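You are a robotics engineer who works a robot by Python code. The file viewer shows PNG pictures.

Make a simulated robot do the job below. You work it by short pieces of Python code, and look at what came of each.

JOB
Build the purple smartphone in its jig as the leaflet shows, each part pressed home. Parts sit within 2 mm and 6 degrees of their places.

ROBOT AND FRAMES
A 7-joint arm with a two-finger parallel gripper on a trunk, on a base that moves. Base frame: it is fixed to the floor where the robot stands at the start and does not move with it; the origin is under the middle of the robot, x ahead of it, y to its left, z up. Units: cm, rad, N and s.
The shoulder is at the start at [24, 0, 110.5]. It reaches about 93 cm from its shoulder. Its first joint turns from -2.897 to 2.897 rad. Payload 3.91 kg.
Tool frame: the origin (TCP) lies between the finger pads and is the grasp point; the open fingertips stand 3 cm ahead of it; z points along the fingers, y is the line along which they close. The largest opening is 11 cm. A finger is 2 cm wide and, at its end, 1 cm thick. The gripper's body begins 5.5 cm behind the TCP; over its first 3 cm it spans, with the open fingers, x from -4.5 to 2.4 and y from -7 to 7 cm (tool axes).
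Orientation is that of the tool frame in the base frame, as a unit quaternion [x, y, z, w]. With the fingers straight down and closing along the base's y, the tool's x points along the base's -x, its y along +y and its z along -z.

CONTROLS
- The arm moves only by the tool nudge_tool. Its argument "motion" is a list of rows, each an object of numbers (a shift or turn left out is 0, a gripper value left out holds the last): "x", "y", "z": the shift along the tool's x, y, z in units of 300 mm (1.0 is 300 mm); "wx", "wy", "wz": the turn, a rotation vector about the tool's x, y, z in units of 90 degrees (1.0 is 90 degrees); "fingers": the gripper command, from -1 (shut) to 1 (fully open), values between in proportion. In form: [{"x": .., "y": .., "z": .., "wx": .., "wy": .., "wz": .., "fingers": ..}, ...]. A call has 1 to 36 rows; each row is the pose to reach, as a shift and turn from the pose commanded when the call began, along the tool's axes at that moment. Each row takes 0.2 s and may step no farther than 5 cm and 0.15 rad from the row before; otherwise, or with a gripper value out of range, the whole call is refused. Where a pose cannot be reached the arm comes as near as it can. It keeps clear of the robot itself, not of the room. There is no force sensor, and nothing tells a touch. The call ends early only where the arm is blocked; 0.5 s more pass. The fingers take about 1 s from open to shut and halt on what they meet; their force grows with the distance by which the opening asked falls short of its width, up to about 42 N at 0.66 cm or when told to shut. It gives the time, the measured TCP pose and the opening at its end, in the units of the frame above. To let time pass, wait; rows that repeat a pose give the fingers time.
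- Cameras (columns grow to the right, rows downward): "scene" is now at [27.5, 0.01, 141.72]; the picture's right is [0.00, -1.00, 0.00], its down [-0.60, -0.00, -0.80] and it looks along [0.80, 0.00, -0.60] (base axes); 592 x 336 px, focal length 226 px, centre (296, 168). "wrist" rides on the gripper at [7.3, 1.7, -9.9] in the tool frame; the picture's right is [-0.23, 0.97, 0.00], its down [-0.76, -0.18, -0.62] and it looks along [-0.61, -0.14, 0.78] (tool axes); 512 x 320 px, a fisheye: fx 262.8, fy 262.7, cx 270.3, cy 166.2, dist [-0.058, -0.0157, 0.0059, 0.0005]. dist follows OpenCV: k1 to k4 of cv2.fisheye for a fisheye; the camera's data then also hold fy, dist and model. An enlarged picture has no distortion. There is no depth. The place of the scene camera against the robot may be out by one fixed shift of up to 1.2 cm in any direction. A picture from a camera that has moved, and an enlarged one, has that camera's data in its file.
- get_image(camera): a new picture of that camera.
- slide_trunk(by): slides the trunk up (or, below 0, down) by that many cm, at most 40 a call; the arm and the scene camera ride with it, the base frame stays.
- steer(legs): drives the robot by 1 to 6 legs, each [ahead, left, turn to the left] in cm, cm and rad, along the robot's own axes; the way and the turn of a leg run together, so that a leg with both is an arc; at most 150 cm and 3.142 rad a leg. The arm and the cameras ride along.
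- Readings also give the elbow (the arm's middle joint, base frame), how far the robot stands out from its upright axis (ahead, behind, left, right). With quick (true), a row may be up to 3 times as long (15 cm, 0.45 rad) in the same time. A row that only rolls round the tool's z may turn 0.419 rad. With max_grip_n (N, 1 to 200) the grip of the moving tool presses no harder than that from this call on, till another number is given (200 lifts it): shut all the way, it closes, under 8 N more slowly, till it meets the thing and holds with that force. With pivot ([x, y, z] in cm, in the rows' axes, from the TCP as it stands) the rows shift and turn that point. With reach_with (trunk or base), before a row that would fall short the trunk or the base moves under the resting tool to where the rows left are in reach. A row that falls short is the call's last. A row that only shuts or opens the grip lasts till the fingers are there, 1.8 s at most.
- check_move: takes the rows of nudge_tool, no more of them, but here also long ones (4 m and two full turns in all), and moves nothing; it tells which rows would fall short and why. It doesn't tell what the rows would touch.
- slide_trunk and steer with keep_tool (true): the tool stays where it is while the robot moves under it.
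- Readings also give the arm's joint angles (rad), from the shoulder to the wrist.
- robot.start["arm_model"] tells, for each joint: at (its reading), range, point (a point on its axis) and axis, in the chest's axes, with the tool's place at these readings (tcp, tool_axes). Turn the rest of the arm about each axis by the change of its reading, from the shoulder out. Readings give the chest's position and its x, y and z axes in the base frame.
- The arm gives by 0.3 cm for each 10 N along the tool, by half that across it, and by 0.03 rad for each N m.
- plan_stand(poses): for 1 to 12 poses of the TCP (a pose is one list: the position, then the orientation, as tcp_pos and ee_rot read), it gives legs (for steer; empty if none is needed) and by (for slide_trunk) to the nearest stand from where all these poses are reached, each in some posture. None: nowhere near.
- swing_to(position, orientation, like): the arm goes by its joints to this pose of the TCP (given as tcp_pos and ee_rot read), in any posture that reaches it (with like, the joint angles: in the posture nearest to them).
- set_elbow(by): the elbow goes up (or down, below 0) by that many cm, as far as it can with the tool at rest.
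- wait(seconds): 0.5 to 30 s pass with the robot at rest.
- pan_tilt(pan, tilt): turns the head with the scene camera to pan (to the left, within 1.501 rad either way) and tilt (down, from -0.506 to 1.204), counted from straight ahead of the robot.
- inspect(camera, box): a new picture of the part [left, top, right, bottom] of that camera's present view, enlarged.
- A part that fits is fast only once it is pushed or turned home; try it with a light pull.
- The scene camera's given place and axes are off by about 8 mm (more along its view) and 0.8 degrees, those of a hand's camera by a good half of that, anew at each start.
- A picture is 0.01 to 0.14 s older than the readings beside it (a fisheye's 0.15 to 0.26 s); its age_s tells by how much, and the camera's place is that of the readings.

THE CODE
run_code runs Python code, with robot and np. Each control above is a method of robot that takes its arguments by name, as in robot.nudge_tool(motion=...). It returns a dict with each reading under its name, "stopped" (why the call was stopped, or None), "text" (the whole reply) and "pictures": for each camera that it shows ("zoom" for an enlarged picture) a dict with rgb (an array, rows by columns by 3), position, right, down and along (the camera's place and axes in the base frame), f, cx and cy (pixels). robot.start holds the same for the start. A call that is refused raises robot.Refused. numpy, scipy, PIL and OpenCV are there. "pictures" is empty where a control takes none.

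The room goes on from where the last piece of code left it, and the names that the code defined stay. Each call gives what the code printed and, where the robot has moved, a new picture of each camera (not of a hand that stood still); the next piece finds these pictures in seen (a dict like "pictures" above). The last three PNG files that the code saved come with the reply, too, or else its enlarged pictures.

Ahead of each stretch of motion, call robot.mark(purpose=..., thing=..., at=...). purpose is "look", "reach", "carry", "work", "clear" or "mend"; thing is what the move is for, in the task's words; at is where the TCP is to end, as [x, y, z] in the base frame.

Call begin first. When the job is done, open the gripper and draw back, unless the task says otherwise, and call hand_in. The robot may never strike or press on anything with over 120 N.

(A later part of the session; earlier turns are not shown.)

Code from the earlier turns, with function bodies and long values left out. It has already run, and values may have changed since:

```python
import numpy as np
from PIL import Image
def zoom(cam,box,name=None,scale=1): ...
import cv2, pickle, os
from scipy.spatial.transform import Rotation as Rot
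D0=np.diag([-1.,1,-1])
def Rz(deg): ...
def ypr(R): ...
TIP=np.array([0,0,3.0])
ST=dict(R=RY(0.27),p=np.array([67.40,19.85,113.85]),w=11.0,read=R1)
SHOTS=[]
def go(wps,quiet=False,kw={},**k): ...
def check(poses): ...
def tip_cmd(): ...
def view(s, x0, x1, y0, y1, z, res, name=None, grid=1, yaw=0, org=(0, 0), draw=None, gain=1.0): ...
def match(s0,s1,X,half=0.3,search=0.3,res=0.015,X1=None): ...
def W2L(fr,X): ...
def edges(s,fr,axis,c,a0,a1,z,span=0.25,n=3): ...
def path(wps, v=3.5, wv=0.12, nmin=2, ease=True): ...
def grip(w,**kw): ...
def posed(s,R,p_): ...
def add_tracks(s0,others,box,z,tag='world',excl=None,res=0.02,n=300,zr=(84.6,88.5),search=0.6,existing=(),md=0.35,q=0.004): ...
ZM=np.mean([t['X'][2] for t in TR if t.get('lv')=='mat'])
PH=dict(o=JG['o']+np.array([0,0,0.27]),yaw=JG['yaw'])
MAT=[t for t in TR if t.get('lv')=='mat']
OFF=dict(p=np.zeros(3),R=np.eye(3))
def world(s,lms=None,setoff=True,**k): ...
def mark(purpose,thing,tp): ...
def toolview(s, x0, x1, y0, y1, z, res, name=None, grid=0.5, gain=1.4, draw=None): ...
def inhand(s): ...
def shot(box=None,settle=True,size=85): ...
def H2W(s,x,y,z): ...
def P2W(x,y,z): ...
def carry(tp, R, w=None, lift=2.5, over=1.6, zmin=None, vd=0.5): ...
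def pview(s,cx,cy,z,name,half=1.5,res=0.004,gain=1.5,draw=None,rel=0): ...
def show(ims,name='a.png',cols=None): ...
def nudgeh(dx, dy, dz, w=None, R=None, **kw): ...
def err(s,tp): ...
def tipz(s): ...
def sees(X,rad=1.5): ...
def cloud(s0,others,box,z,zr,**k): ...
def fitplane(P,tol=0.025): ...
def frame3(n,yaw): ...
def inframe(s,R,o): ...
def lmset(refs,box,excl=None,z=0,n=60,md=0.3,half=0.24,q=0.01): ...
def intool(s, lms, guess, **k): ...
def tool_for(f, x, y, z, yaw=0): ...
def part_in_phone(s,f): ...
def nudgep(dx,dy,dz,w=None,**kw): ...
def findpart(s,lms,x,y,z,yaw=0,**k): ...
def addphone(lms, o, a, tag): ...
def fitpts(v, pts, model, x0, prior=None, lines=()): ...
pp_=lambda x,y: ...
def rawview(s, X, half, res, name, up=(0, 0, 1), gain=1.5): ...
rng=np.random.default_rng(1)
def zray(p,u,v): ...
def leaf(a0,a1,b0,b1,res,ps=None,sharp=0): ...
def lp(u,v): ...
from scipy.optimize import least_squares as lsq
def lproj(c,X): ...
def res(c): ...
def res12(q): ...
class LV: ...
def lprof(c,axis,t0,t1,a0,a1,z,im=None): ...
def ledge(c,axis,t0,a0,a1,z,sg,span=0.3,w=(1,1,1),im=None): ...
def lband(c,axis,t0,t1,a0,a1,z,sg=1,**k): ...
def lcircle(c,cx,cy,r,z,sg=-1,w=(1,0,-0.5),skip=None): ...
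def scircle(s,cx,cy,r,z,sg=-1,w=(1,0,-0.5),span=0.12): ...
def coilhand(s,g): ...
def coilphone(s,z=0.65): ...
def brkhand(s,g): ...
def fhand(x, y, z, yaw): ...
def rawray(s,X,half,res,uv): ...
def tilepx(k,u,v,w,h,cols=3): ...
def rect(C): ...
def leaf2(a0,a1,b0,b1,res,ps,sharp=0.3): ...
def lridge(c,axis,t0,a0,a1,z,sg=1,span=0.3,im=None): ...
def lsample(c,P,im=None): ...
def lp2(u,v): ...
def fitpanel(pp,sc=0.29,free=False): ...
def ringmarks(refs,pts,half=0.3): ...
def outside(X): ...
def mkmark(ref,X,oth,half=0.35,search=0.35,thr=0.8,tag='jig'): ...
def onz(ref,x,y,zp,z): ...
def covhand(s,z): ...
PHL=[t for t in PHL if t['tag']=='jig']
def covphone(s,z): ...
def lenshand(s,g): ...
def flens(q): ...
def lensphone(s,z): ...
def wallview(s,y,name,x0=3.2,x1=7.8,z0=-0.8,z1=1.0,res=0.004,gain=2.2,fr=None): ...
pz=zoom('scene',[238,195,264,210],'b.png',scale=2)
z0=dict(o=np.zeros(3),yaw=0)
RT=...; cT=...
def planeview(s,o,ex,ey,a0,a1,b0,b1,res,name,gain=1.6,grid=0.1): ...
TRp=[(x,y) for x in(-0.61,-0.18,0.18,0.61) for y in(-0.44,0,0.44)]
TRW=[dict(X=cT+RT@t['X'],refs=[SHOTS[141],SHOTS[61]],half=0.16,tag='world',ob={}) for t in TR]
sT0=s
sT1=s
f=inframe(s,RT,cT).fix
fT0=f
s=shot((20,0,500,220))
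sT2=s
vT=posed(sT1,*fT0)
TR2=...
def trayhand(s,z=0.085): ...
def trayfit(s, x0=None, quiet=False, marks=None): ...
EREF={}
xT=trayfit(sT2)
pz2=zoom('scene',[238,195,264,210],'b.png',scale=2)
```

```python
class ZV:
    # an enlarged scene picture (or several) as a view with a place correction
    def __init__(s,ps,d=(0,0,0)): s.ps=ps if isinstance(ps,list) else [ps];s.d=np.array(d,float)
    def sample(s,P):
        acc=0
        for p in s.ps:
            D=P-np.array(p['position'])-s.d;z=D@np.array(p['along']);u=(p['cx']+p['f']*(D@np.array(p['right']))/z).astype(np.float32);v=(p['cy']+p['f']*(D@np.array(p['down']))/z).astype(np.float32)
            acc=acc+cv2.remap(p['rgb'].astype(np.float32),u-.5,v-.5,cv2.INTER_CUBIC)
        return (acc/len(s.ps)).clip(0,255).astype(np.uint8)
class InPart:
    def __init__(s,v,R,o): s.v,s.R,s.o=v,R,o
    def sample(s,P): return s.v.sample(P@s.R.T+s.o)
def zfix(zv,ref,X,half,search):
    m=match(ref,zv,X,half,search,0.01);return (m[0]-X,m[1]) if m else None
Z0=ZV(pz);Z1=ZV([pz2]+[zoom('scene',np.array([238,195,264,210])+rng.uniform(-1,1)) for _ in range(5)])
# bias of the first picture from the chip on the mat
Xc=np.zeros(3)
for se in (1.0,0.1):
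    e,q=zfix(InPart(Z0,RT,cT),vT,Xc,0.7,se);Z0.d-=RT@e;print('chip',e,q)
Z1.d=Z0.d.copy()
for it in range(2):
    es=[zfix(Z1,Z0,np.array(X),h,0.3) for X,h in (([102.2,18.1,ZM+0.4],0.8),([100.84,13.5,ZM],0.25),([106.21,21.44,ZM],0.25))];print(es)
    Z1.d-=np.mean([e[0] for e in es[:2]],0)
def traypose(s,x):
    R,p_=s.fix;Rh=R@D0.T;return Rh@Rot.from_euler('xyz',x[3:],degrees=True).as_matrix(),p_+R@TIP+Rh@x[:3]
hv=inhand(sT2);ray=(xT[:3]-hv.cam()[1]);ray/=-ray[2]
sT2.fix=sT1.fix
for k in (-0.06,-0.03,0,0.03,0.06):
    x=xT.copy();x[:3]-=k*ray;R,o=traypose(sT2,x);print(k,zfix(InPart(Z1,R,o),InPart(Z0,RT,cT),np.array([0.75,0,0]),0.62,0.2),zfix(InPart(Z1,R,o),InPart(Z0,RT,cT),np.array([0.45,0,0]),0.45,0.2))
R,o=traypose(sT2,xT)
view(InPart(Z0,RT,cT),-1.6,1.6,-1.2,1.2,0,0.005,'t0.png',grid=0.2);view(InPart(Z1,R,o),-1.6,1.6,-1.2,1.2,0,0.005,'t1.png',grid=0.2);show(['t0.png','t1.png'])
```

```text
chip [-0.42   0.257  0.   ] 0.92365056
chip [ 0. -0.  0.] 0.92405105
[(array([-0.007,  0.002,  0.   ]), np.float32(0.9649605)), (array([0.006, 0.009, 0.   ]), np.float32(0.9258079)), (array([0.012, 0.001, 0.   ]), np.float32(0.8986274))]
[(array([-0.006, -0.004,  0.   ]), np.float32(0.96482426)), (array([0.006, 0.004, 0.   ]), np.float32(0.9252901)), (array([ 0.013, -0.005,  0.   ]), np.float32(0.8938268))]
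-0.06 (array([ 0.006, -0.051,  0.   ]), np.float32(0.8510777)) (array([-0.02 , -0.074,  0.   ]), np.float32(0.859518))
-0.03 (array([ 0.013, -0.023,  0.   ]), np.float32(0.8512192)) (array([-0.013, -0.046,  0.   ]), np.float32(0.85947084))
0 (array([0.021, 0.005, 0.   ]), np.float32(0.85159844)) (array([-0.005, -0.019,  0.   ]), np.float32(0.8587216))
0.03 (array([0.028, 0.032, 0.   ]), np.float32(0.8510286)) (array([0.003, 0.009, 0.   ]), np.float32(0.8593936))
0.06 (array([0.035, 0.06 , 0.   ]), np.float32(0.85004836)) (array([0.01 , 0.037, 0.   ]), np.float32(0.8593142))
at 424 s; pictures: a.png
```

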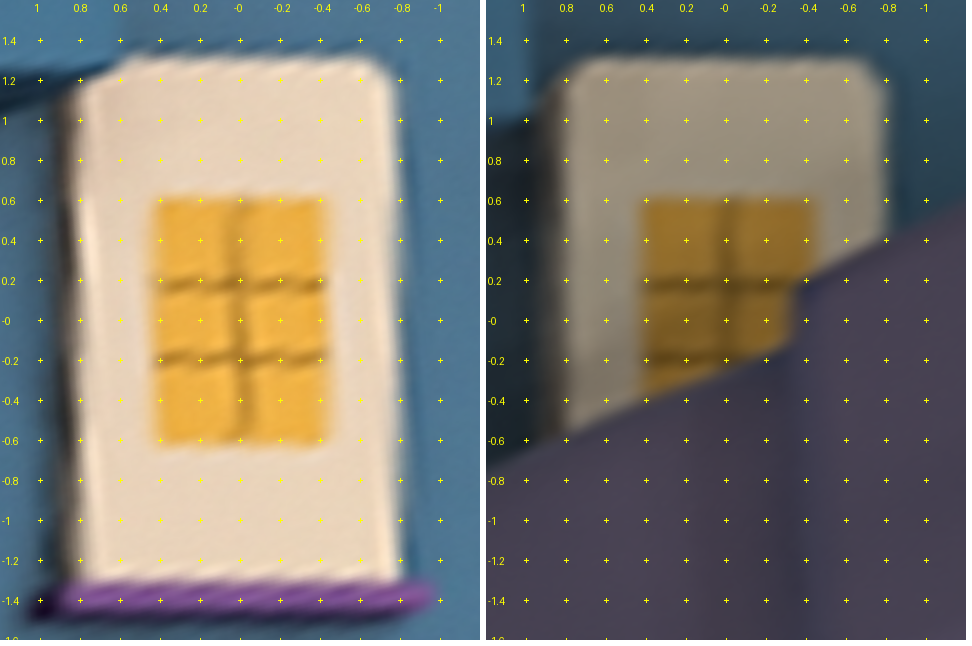

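```python
def ftray(x):
    Rp=Rot.from_euler('xyz',x[3:],degrees=True).as_matrix();Rl=Rp.T@D0;return Rl,-Rp.T@x[:3]-Rl@TIP
f=ftray(xT);SLX=5.165;SLZ=0.152
for X,h_ in (((6.66,-4.29,-0.04),0.22),((7.40,-4.29,-0.04),0.22),((9.72,-4.26,-1.87),0.3)):
    PHL.append(dict(X=P2W(*X),refs=[SHOTS[i] for i in (98,86,21)],half=h_,tag='jig',ob={}))
OFF.update(p=np.array([-0.03,-0.07,-0.03]),R=np.eye(3))
tg,Rg=tool_for(f,SLX,-4.4-1.3,SLZ+0.02,90);print(ypr(Rg),W2L(PH,tg))
mark('carry','SIM tray',tool_for(f,SLX,-3.62,SLZ,90)[0])
wps=carry(tg,Rg,zmin=90.3,over=1.8);check(path(wps))
go(wps,quiet=True)
s=shot((20,0,500,220));sT3=s
world(s);print([np.round(W2L(PH,t['X']),1).tolist() for t in s.last['used']],np.round(s.last['e'],1))
x=trayfit(s,xT)
def trayphone(s,x):
    R,o=traypose(s,x);Rp=Rz(-PH['yaw']-90)@R;n=W2L(PH,o+R@np.array([1.3,0,0]));l=W2L(PH,o+R@np.array([-1.3,0,0]))
    print('nose top',np.round(n,3),'lip end',np.round(l,3),'rpy',np.round(Rot.from_matrix(Rp).as_euler('xyz',degrees=True),2));return n,l
trayphone(s,xT);trayphone(s,x)
toolview(s,-1.2,5.5,-3.2,3.2,0.19,0.006,'a.png',gain=1.6)
wallview(s,-3.8,'b.png',x0=1.5,x1=8.5,res=0.005)
```

```text
[83.505 -1.125  4.027] [ 5.208 -7.627 -0.067]
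every row is in reach
locate: n 10 of 13 inl 10 med 0.30 sd deg [0.059 0.056 0.036] cm [0.009 0.012 0.019] | shift [-0.012 -0.012  0.029] [-0.012 -0.024  0.021]
shot 150 tip [88.73  -9.418 87.386] in phone [ 5.187 -7.582 -0.009] tip-cmd [-0.042 -0.022  0.028] [ 0.271 -0.067  0.081] w 1.79
[[-3.7, -6.7, -2.3], [-2.2, -19.8, -2.3], [-12.2, -17.5, -2.3], [-12.2, -15.5, -2.3], [-12.2, -13.5, -2.3], [-12.2, -11.5, -2.3], [-12.2, -9.5, -2.3], [-12.2, -7.5, -2.3], [-12.2, -5.5, -2.3], [-12.2, -3.5, -2.3]] [0.5 0.4 0.4 0.3 0.1 0.1 0.2 0.3 0.4 0.2]
tray in hand [ 1.958 -0.118  0.153  3.818  1.146 -4.21 ] sd [0.019 0.004 0.027 0.24  0.171 0.108] 12 6 rms 0.84
nose top [ 5.128 -4.356  0.234] lip end [ 5.141 -6.956  0.231] rpy [-0.08 -0.07  0.27]
nose top [ 5.135 -4.325  0.2  ] lip end [ 5.145 -6.925  0.185] rpy [-0.19 -0.35  0.22]
at 428 s; pictures: scene, wrist, a.png, b.png
```

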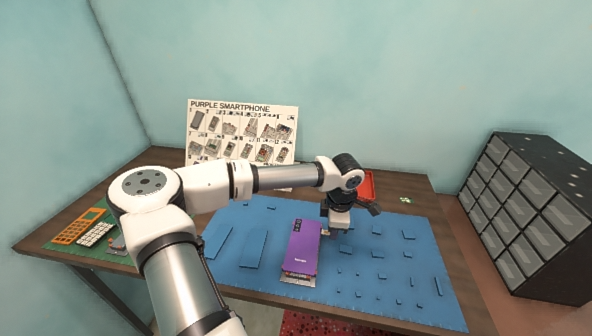

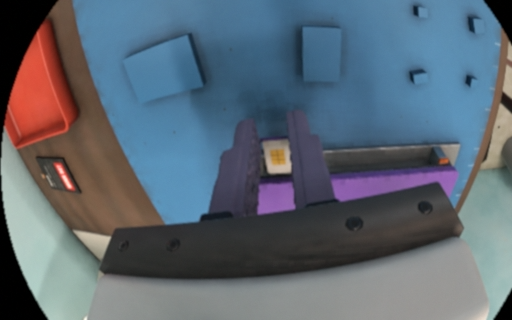

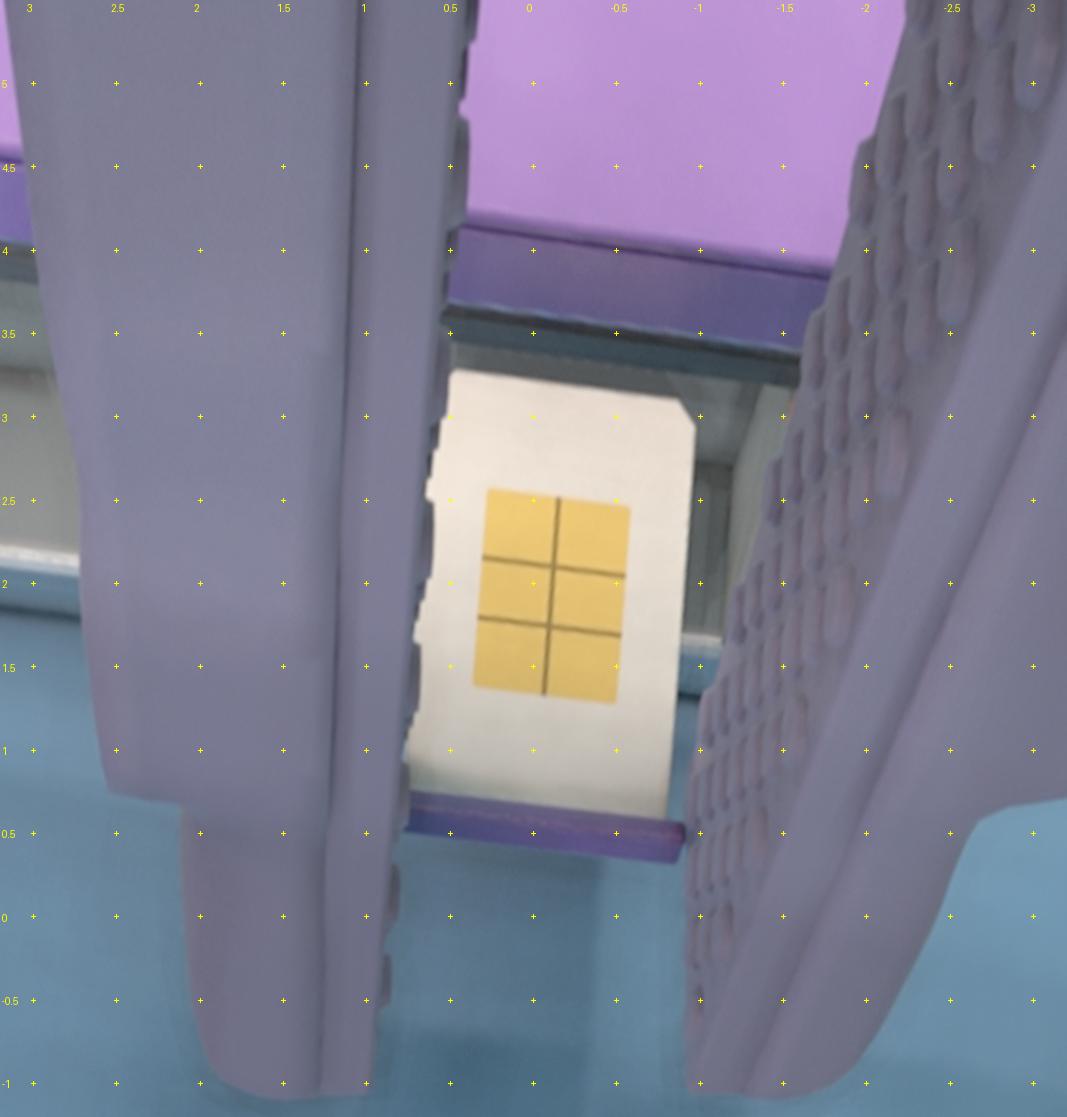

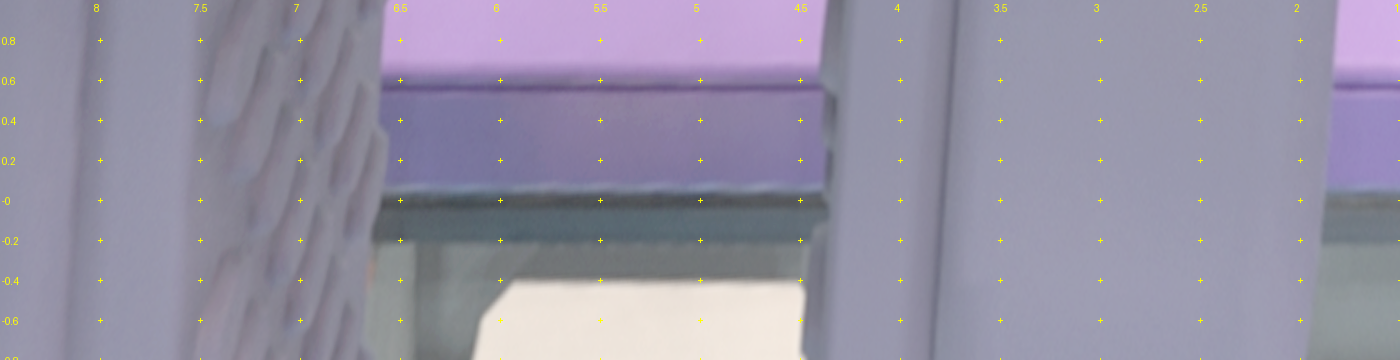

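```python
new=[]
for ref,oth in ((98,(86,21,82,88,30,36,37,110,143,146,131,118,140)),(21,(86,98,82,30,143,146,131,118,140,100,112)),(86,(98,21,82,30,143,146,131,118,140,100,112)),(36,(98,21,30,32,43,143,146,100,112,106))):
    T=add_tracks(SHOTS[ref],[SHOTS[i] for i in oth],(74,101,-22,-3),ZM,zr=(ZM-0.03,ZM+0.03),res=0.02,md=0.4,search=0.3,existing=new,q=0.0005,n=1500,tag='world');new+=[t for t in T if len(t['ob'])>=4]
print([(np.round(W2L(PH,t['X']),2).tolist(),len(t['ob'])) for t in new])
pview(sT3,3,-9,-2.275,'a.png',half=(15,9),res=0.02)
ZS=[zoom('scene',np.array([308,218,340,240])+rng.uniform(-1,1)) for _ in range(8)]
Image.fromarray(ZS[0]['rgb']).resize((1184,672),Image.BICUBIC).save('b.png')
```

```text
[([11.98, -0.23, -2.28], 5), ([7.27, -12.26, -2.27], 7), ([4.9, -16.31, -2.28], 7), ([-4.01, -10.2, -2.28], 4), ([12.97, -6.9, -2.28], 7), ([16.1, -6.18, -2.26], 5), ([-6.02, -6.25, -2.28], 7), ([8.55, -8.16, -2.29], 4), ([12.96, -6.77, -2.28], 6), ([1.66, -15.51, -2.27], 6), ([-2.15, -19.82, -2.27], 6), ([0.95, -18.44, -2.25], 4)]
at 428 s; pictures: a.png, b.png
```

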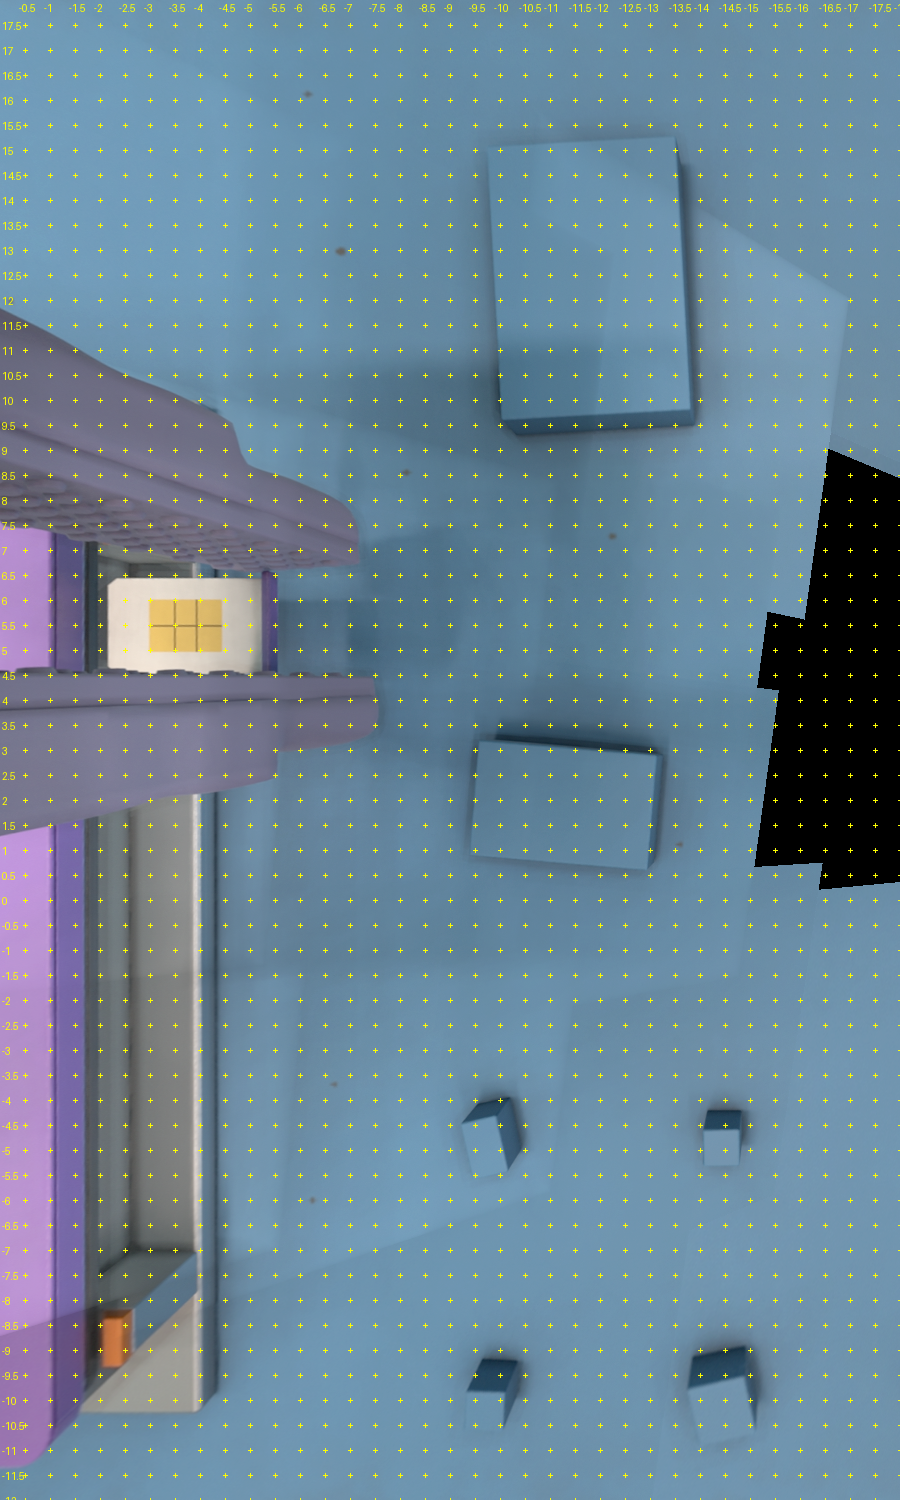

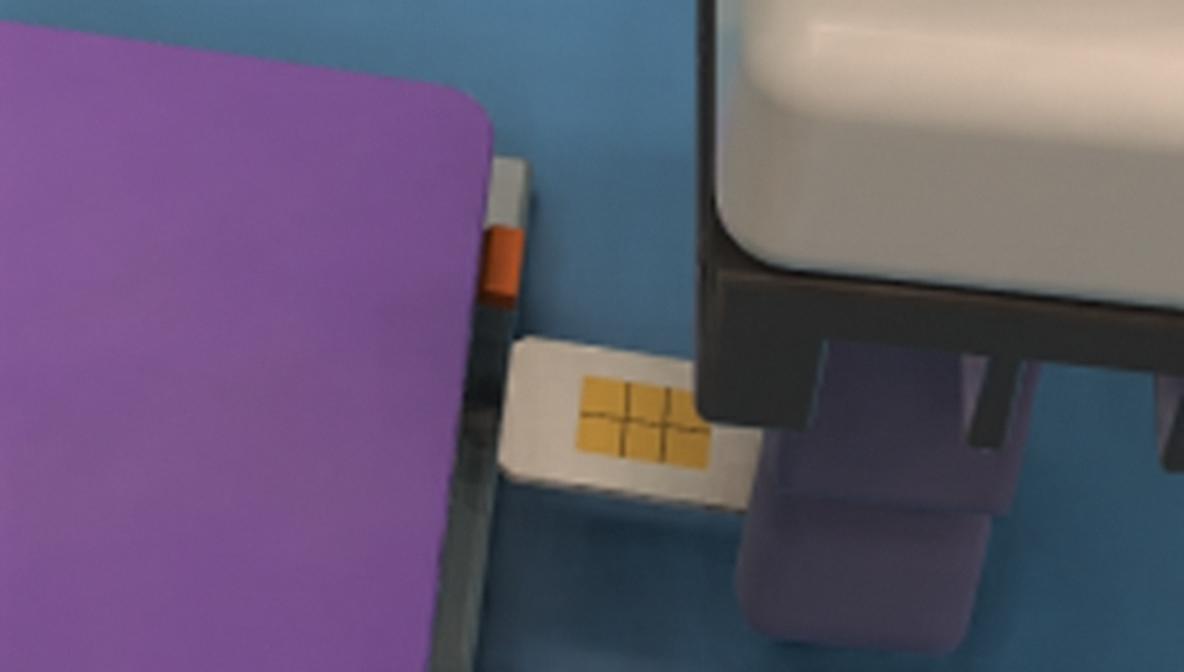

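```python
for t in new:
    q=W2L(PH,t['X'])
    if abs(q[0]+4.01)<0.1 or abs(q[0]-12.96)<0.005: continue
    t['half']=0.3;t['X'][2]=ZM;MAT.append(t)
world(sT3);print([np.round(W2L(PH,t['X']),1).tolist() for t in sT3.last['used']],np.round(sT3.last['e'],1))
xT2=xT.copy();xT2[:3]-=0.003*ray
trayphone(sT3,xT2)
RPH=Rz(PH['yaw'])
def scenecheck(ZS,s,x,d0=(0.26,-0.42,0),name=None):
    Z=ZV(ZS,d0);V=InPart(Z,RPH,PH['o']);E=lambda v,ax,c,a0,a1,z,sp:edges(v,z0,ax,c,a0,a1,z,span=sp,n=1)[0][0]
    for sp in (0.3,0.1):
        e=np.array([E(V,'x',8.33,-3,-1,0.82,sp)-8.33,E(V,'y',-3.955,2,4,0.81,sp)+3.955,0]);Z.d-=RPH@e
    print('bias',Z.d,'tab far',E(V,'x',7.43,-4.25,-4.05,-0.04,0.1),'tab near',E(V,'x',6.63,-4.25,-4.05,-0.04,0.08),'tab outer',E(V,'y',-4.3,6.8,7.3,-0.04,0.1),'plate',E(V,'x',9.73,-4.2,-3.95,-1.87,0.15))
    R,o=traypose(s,x);T=InPart(Z,R,o)
    print('tray: nose',E(T,'x',1.29,-0.5,0.5,0,0.12),'far side',E(T,'y',-0.8,0.3,1.1,0,0.12),'chip F',E(T,'x',0.6,-0.35,0.35,0,0.12),'chip sides',E(T,'y',0.435,0,0.55,0,0.12),E(T,'y',-0.435,0,0.55,0,0.12))
    if name: view(T,-1.6,2.4,-2.6,1.2,0,0.005,name,grid=0.2)
    return Z
Zs=scenecheck(ZS,sT3,xT2,d0=Z0.d,name='a.png')
for i in (143,144,146):
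    h=inframe(SHOTS[i],RPH,PH['o']);E=lambda ax,c,a0,a1,z,sp:[e for e in edges(h,z0,ax,c,a0,a1,z,span=sp,n=2)]
    print(i,'cover top',E('x',8.33,-3.2,-1.3,0.82,0.1),'right',E('y',-3.955,2,4,0.81,0.1),'tab',E('x',7.43,-4.25,-4.05,-0.04,0.1),E('x',6.63,-4.25,-4.05,-0.04,0.1),E('y',-4.3,6.8,7.3,-0.04,0.1))
```

```text
locate: n 15 of 19 inl 15 med 0.23 sd deg [0.049 0.033 0.019] cm [0.006 0.005 0.006] | shift [-0.009 -0.028  0.03 ] [-0.052 -0.055  0.016]
shot 150 tip [88.734 -9.433 87.386] in phone [ 5.193 -7.597 -0.009] tip-cmd [-0.039 -0.038  0.028] [ 0.232 -0.098  0.075] w 1.79
[[-3.7, -6.7, -2.3], [-2.2, -19.8, -2.3], [-12.2, -17.5, -2.3], [-12.2, -15.5, -2.3], [-12.2, -13.5, -2.3], [-12.2, -11.5, -2.3], [-12.2, -9.5, -2.3], [-12.2, -7.5, -2.3], [-12.2, -5.5, -2.3], [-12.2, -3.5, -2.3], [13.0, -6.9, -2.3], [16.1, -6.2, -2.3], [-6.0, -6.3, -2.3], [8.6, -8.2, -2.3], [-2.1, -19.8, -2.3]] [0.9 0.2 0.4 0.4 0.  0.1 0.3 0.1 0.2 0.2 0.1 0.1 0.7 0.6 0.3]
nose top [ 5.136 -4.373  0.239] lip end [ 5.147 -6.973  0.234] rpy [-0.07 -0.1   0.23]
bias [ 0.156  0.755 -0.006] tab far 7.425 tab near 6.616 tab outer -4.33 plate 9.794
tray: nose 1.326 far side -0.792 chip F 0.616 chip sides 0.437 -0.443
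143 cover top [(8.314, -4.6), (8.412, 4.0)] right [(-4.013, 6.4), (-3.94, 13.6)] tab [(7.406, 10.7), (7.47, 0.8)] [(6.609, 7.4), (6.658, -0.4)] [(-4.356, 13.9), (-4.245, -0.3)]
144 cover top [(8.316, -4.8), (8.412, 4.1)] right [(-4.014, 5.6), (-3.941, 13.5)] tab [(7.407, 10.5), (7.471, 1.2)] [(6.61, 7.0), (6.663, -0.4)] [(-4.358, 13.0), (-4.264, -0.2)]
146 cover top [(8.314, -4.8), (8.41, 4.3)] right [(-4.022, 6.0), (-3.943, 12.8)] tab [(7.407, 10.6), (7.472, 1.2)] [(6.61, 7.2), (6.661, -0.4)] [(-4.36, 13.1), (-4.247, -0.3)]
at 428 s; pictures: a.png
```

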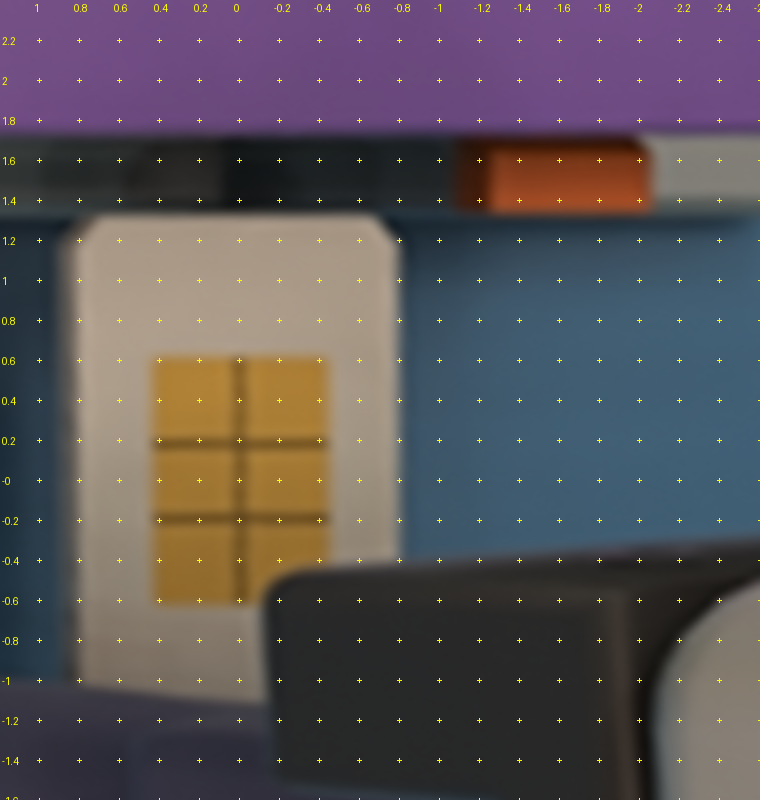

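```python
xTT=xT2.copy();xTT[:3]+=0.008*ray
def simstep(dx,dy,dz,v=0.12,box=(20,0,500,220),chk=True):
    global s
    go([(tip_cmd()+RPH@np.array([dx,dy,dz]),ST['R'],None,v)],quiet=True)
    s=shot(box);world(s,quiet=True);n,l=trayphone(s,xTT)
    if chk: trayhand(s)
    return n
trayhand(sT3)
n=simstep(0.025,0.38,-0.075);sT4=s
wallview(s,-3.8,'b.png',x0=3.5,x1=7,res=0.003)
```

```text
{'nose': 3.249, 'chipF': 2.564, 'chipN': 1.363, 'lip': 0.49, 'R1': -0.85, 'R2': -0.93, 'cR': -0.508}
shot 151 tip [88.831 -9.089 87.296] in phone [ 5.225 -7.24  -0.099] tip-cmd [-0.037 -0.062  0.013] [ 0.219 -0.17   0.091] w 1.79
nose top [ 5.17  -4.011  0.145] lip end [ 5.18  -6.611  0.137] rpy [-0.08 -0.18  0.22]
{'nose': 3.245, 'chipF': 2.564, 'chipN': 1.363, 'lip': 0.564, 'R1': -0.851, 'R2': -0.93, 'cR': -0.508}
at 430 s; pictures: scene, wrist, b.png
```

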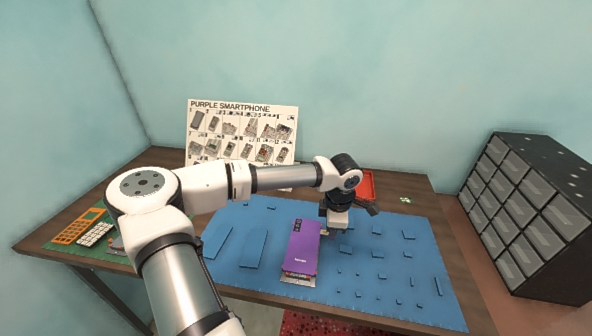

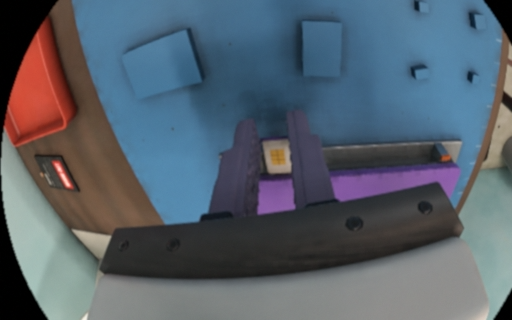

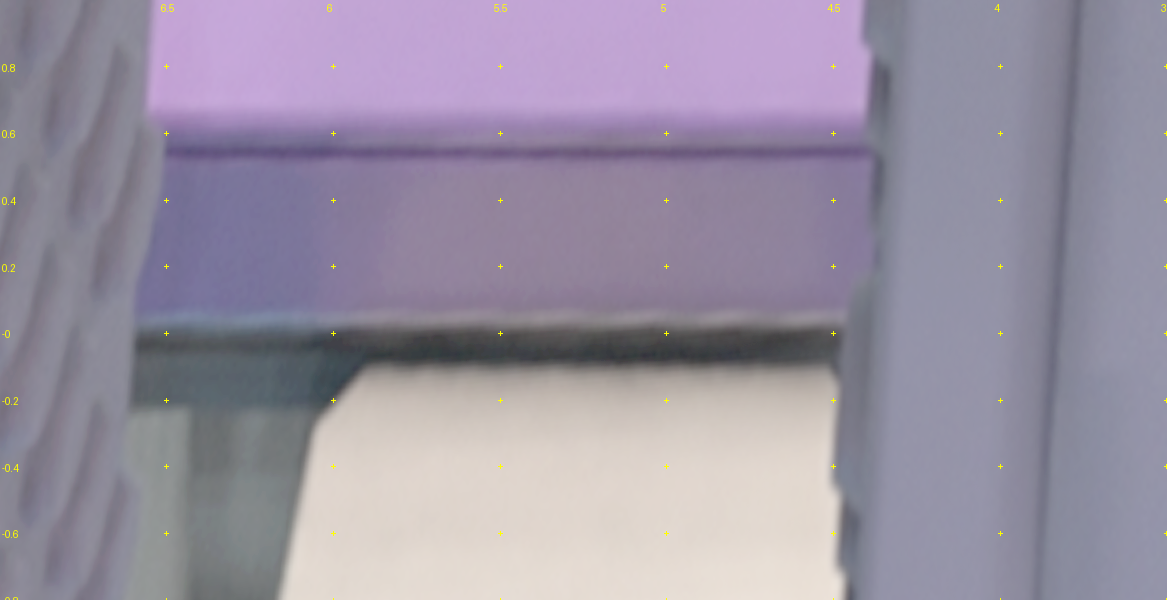

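```python
n=simstep(-0.003,0.34,0.008,v=0.08);sT5=s
toolview(s,-1.2,5.5,-3.2,3.2,0.19,0.006,'a.png',gain=1.6)
```

```text
shot 152 tip [88.809 -8.871 87.312] in phone [ 5.163 -7.03  -0.083] tip-cmd [-0.119 -0.179  0.021] [0.132 0.189 0.16 ] w 1.79
nose top [ 5.113 -3.799  0.141] lip end [ 5.118 -6.399  0.149] rpy [-0.17  0.18  0.13]
{'nose': 3.025, 'chipF': 2.563, 'chipN': 1.362, 'lip': 0.562, 'R1': -0.851, 'R2': -0.931, 'cR': -0.509}
at 432 s; pictures: scene, wrist, a.png
```

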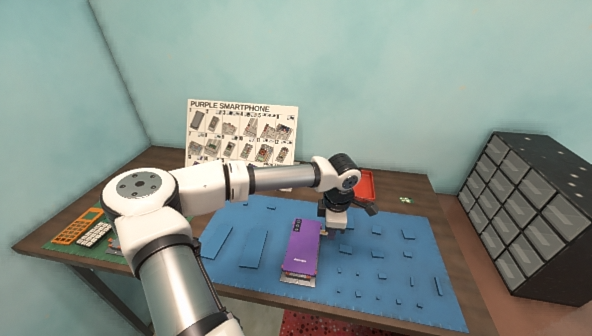

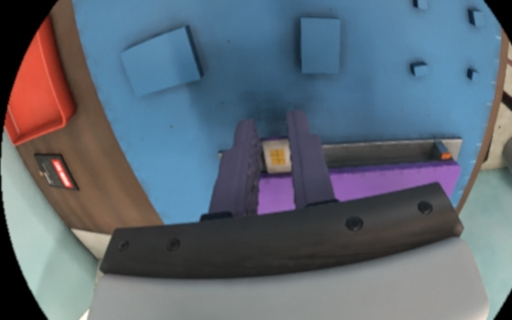

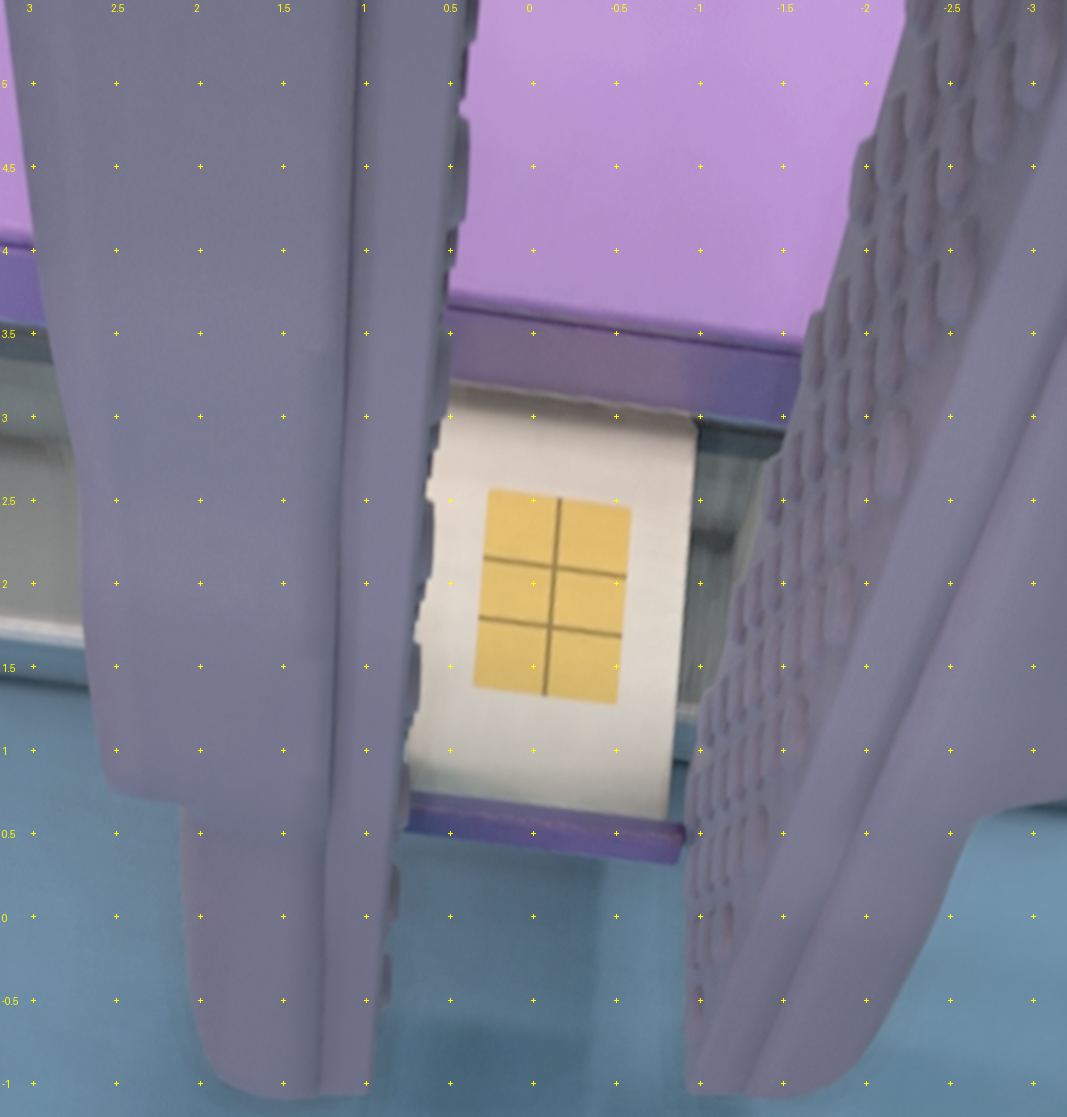

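```python
mark('mend','SIM tray',tool_for(f,SLX,-3.62,SLZ,90)[0])
print([np.round(S_.read['joint angles'],3) for S_ in (sT3,sT4,sT5)])
n=simstep(0.04,-0.16,0.02,v=0.2);sT6=s
print(s.read['joint angles'])
```

```text
[array([-0.773,  1.747,  1.674,  2.026,  1.532,  1.393,  0.44 ]), array([-0.78 ,  1.745,  1.676,  2.025,  1.534,  1.389,  0.447]), array([-0.792,  1.744,  1.674,  2.03 ,  1.532,  1.386,  0.456])]
shot 153 tip [88.802 -8.879 87.303] in phone [ 5.157 -7.039 -0.092] tip-cmd [-0.136 -0.022 -0.008] [ 0.22  -0.093  0.106] w 1.79
nose top [ 5.102 -3.809  0.148] lip end [ 5.112 -6.409  0.144] rpy [-0.1  -0.1   0.22]
{'nose': 3.028, 'chipF': 2.563, 'chipN': 1.362, 'lip': 0.487, 'R1': -0.85, 'R2': -0.931, 'cR': -0.509}
[-0.787, 1.745, 1.676, 2.028, 1.532, 1.389, 0.45]
at 433 s; pictures: scene, wrist, 3050_zoom.png, 3051_zoom.png, 3052_zoom.png
```

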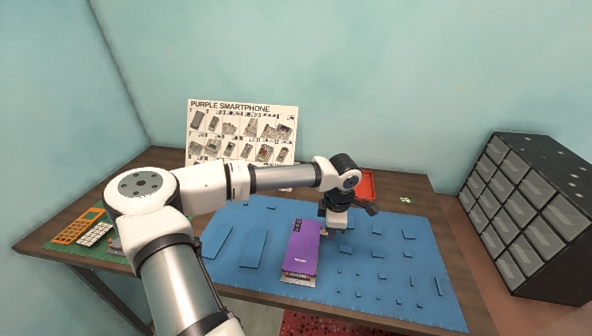

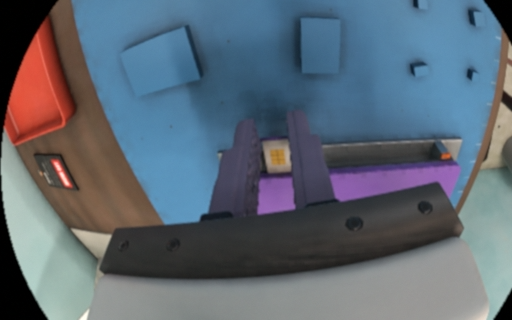

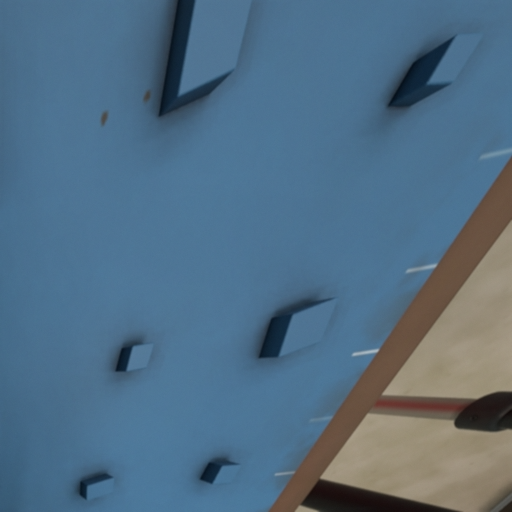

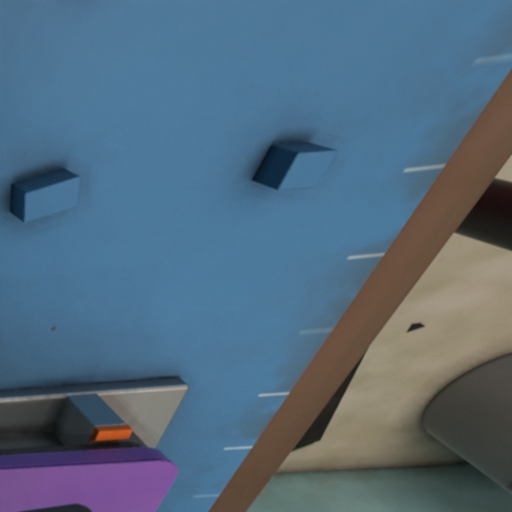

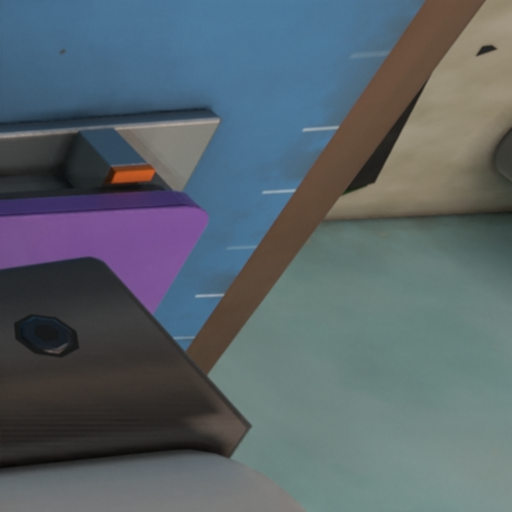

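```python
n=simstep(0.045,-0.03,0.01,v=0.2,chk=False);sT7=s
wallview(s,-3.8,'b.png',x0=3.5,x1=7,res=0.003)
```

```text
shot 154 tip [88.807 -8.971 87.316] in phone [ 5.179 -7.129 -0.079] tip-cmd [-0.17  -0.076 -0.005] [ 0.222 -0.181  0.117] w 1.79
nose top [ 5.124 -3.899  0.166] lip end [ 5.134 -6.499  0.157] rpy [-0.1  -0.19  0.22]
at 434 s; pictures: scene, wrist, b.png
```

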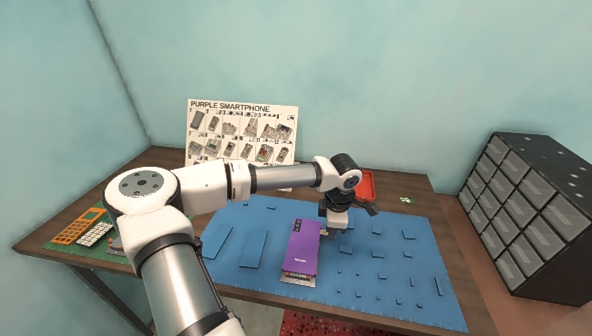

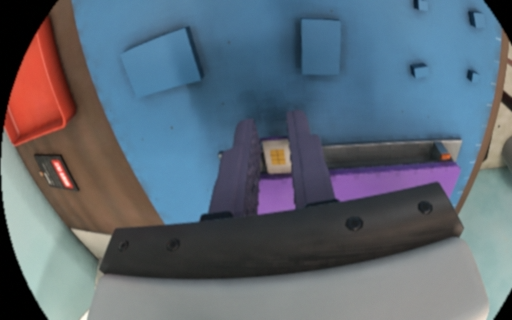

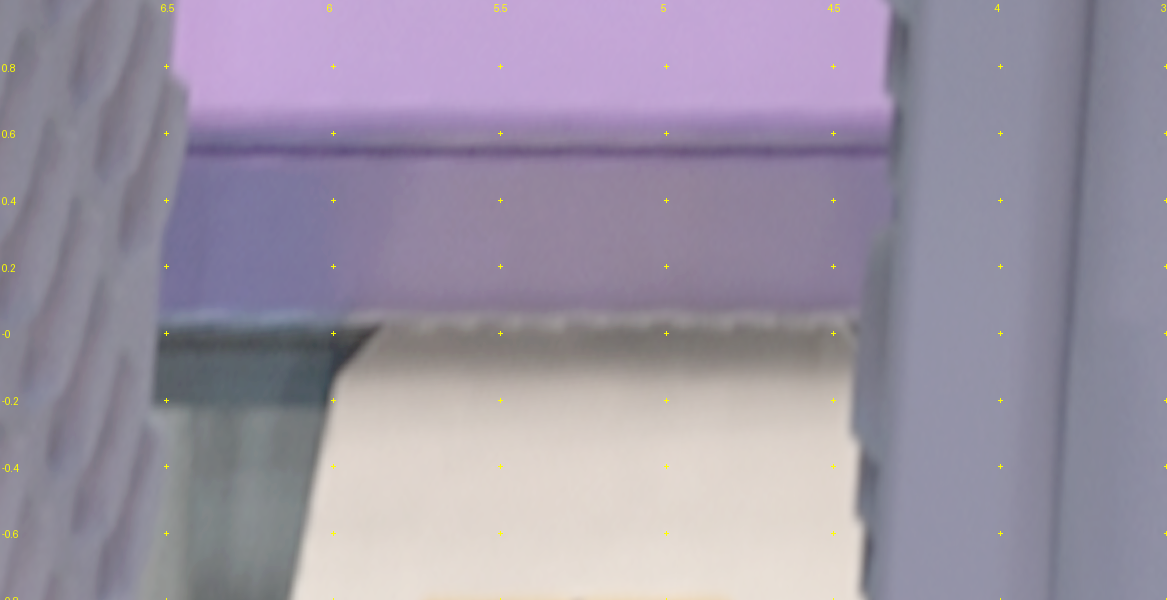

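```python
n=simstep(0.04,0.04,-0.003,v=0.2,chk=False);sT8=s;print(s.read['joint angles'])
```

```text
shot 155 tip [88.912 -8.963 87.302] in phone [ 5.281 -7.102 -0.093] tip-cmd [-0.111 -0.1   -0.016] [ 0.218 -0.135  0.1  ] w 1.79
nose top [ 5.226 -3.872  0.149] lip end [ 5.236 -6.472  0.143] rpy [-0.09 -0.14  0.22]
[-0.784, 1.745, 1.676, 2.023, 1.532, 1.389, 0.45]
at 435 s; pictures: scene, wrist, 3100_zoom.png, 3101_zoom.png, 3102_zoom.png
```

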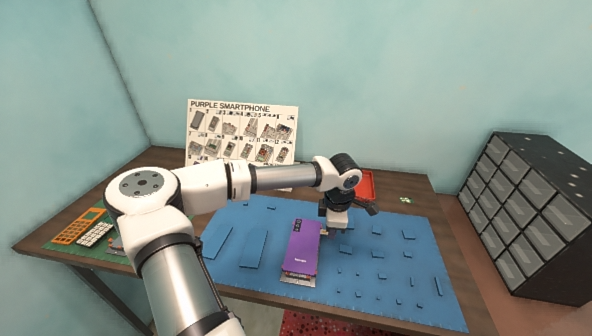

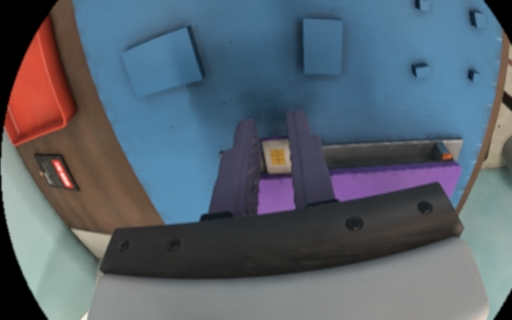

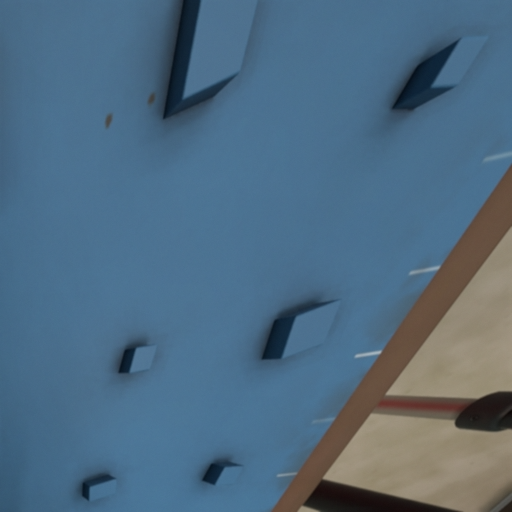

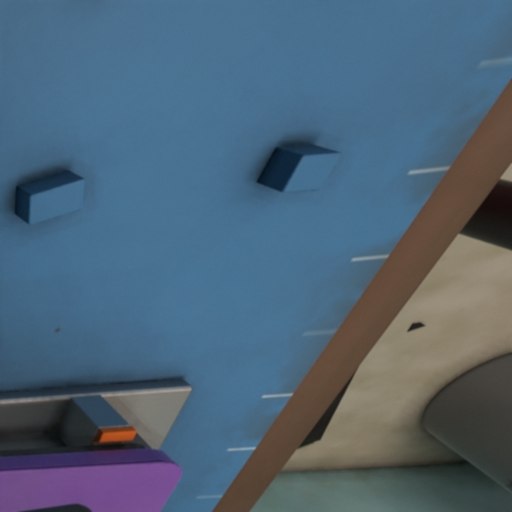

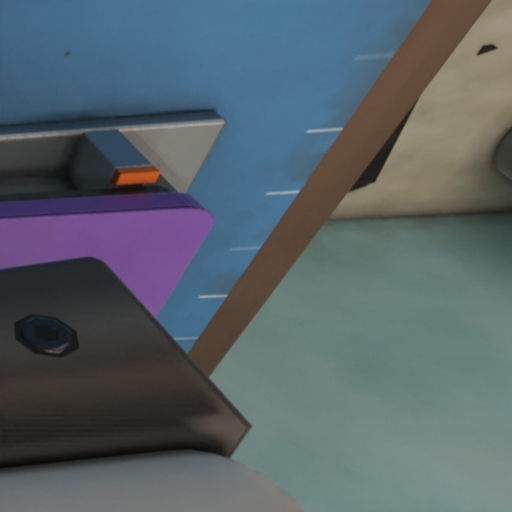

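```python
def simturn(dx,dy,dz,dyaw,v=0.2,box=(20,0,500,220)):
    global s
    Rn=ST['R']@Rot.from_euler('z',-dyaw,degrees=True).as_matrix()
    go([(tip_cmd()+RPH@np.array([dx,dy,dz]),Rn,None,v)],quiet=True)
    s=shot(box);world(s,quiet=True);n,l=trayphone(s,xTT);print(s.read['joint angles'])
    wallview(s,-3.8,'b.png',x0=3.5,x1=7,res=0.004);return n
n=simturn(0,0.02,0.012,0.95);sT9=s
```

```text
shot 156 tip [88.912 -8.9   87.411] in phone [ 5.269 -7.04   0.017] tip-cmd [-0.115 -0.057  0.082] [-0.28  -0.185  0.113] w 1.79
nose top [ 5.189 -3.81   0.258] lip end [ 5.219 -6.41   0.252] rpy [-0.12 -0.13  0.67]
[-0.785, 1.747, 1.674, 2.025, 1.531, 1.391, 0.445]
at 436 s; pictures: scene, wrist, b.png
```

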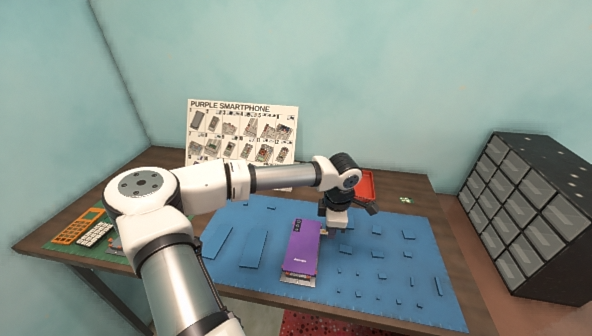

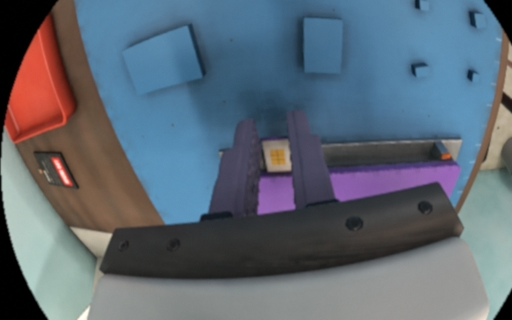

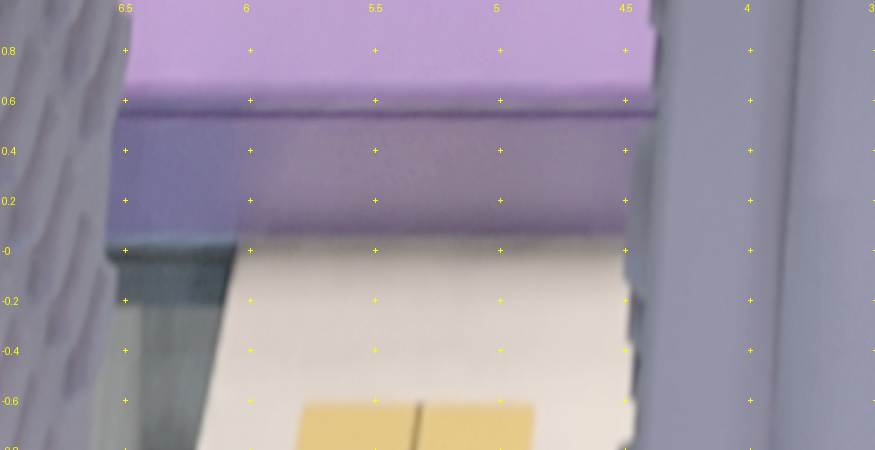

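```python
trayhand(sT9);x=trayfit(sT9,xT,marks=TR2[:9])
AM=robot.start['arm_model'];print(AM if len(str(AM))<1500 else str(AM)[:1500])
print(sT9.read['chest position'],sT9.read['chest axes'])
for S_ in (sT3,sT4,sT5,sT6,sT7,sT8,sT9):
    print(S_.id,np.round(np.degrees(S_.read['joint angles']),2),S_.read['chest position'],'cmd',np.round(W2L(PH,S_.pc+S_.Rc@TIP),3),'meas',np.round(W2L(PH,S_.fix[1]+S_.fix[0]@TIP),3))
```

```text
{'nose': 3.025, 'chipF': 2.563, 'chipN': 1.361, 'lip': 0.652, 'R1': -0.849, 'R2': -0.931, 'cR': -0.509}
tray in hand [ 1.946 -0.123  0.161  3.802  1.261 -4.4  ] sd [0.02  0.004 0.027 0.271 0.286 0.117] 9 3 rms 0.34
{'at': [-1.77133, 1.70135, 0.88942, 2.20592, 1.01805, 2.00992, 2.53439], 'range': [[-2.86234, 2.86234], [-1.15192, 2.16421], [-2.56563, 2.56563], [0.03491, 2.56563], [-2.86234, 2.86234], [-2.00713, 2.00713], [-3.00197, 3.00197]], 'point': [[10.0, 0.0, 10.0], [10.0, 0.0, 0.0], [7.87, 10.49, 1.41], [5.63, 35.24, 6.89], [15.26, 32.21, 13.47], [33.45, 19.56, 23.88], [33.45, 19.56, 16.88]], 'axis': [[0.0, 0.0, -1.0], [0.98, 0.1992, 0.0], [-0.1975, 0.9716, 0.1301], [0.5971, 0.2245, -0.7701], [0.743, -0.5165, 0.4255], [0.5707, 0.8211, 0.0001], [0.0004, -0.0001, -1.0]], 'slides': [False, False, False, False, False, False, False], 'tcp': [33.46, 19.56, 3.38], 'tool_axes': [[-1.0, 0.0002, -0.0004], [0.0002, 1.0, -0.0001], [0.0004, -0.0001, -1.0]]}
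[34.13, 0.03, 110.55] [[1.0, 0.0053, 0.0], [-0.0053, 1.0, 0.0001], [0.0, -0.0001, 1.0]]
150 [-44.29 100.1   95.91 116.08  87.78  79.81  25.21] [34.13, 0.04, 110.55] cmd [ 5.224 -7.552 -0.037] meas [ 5.193 -7.597 -0.009]
151 [-44.69  99.98  96.03 116.02  87.89  79.58  25.61] [34.13, 0.04, 110.55] cmd [ 5.249 -7.172 -0.112] meas [ 5.225 -7.24  -0.099]
152 [-45.38  99.92  95.91 116.31  87.78  79.41  26.13] [34.13, 0.01, 110.55] cmd [ 5.246 -6.832 -0.104] meas [ 5.163 -7.03  -0.083]
153 [-45.09  99.98  96.03 116.2   87.78  79.58  25.78] [34.13, 0.04, 110.55] cmd [ 5.286 -6.992 -0.084] meas [ 5.157 -7.039 -0.092]
154 [-44.92 100.1   96.03 116.08  87.78  79.58  25.73] [34.13, 0.04, 110.55] cmd [ 5.331 -7.022 -0.074] meas [ 5.179 -7.129 -0.079]
155 [-44.92  99.98  96.03 115.91  87.78  79.58  25.78] [34.13, 0.04, 110.55] cmd [ 5.371 -6.982 -0.077] meas [ 5.281 -7.102 -0.093]
156 [-44.98 100.1   95.91 116.02  87.72  79.7   25.5 ] [34.13, 0.03, 110.55] cmd [ 5.371 -6.962 -0.065] meas [ 5.269 -7.04   0.017]
at 436 s; pictures: none, as the robot has not moved
```

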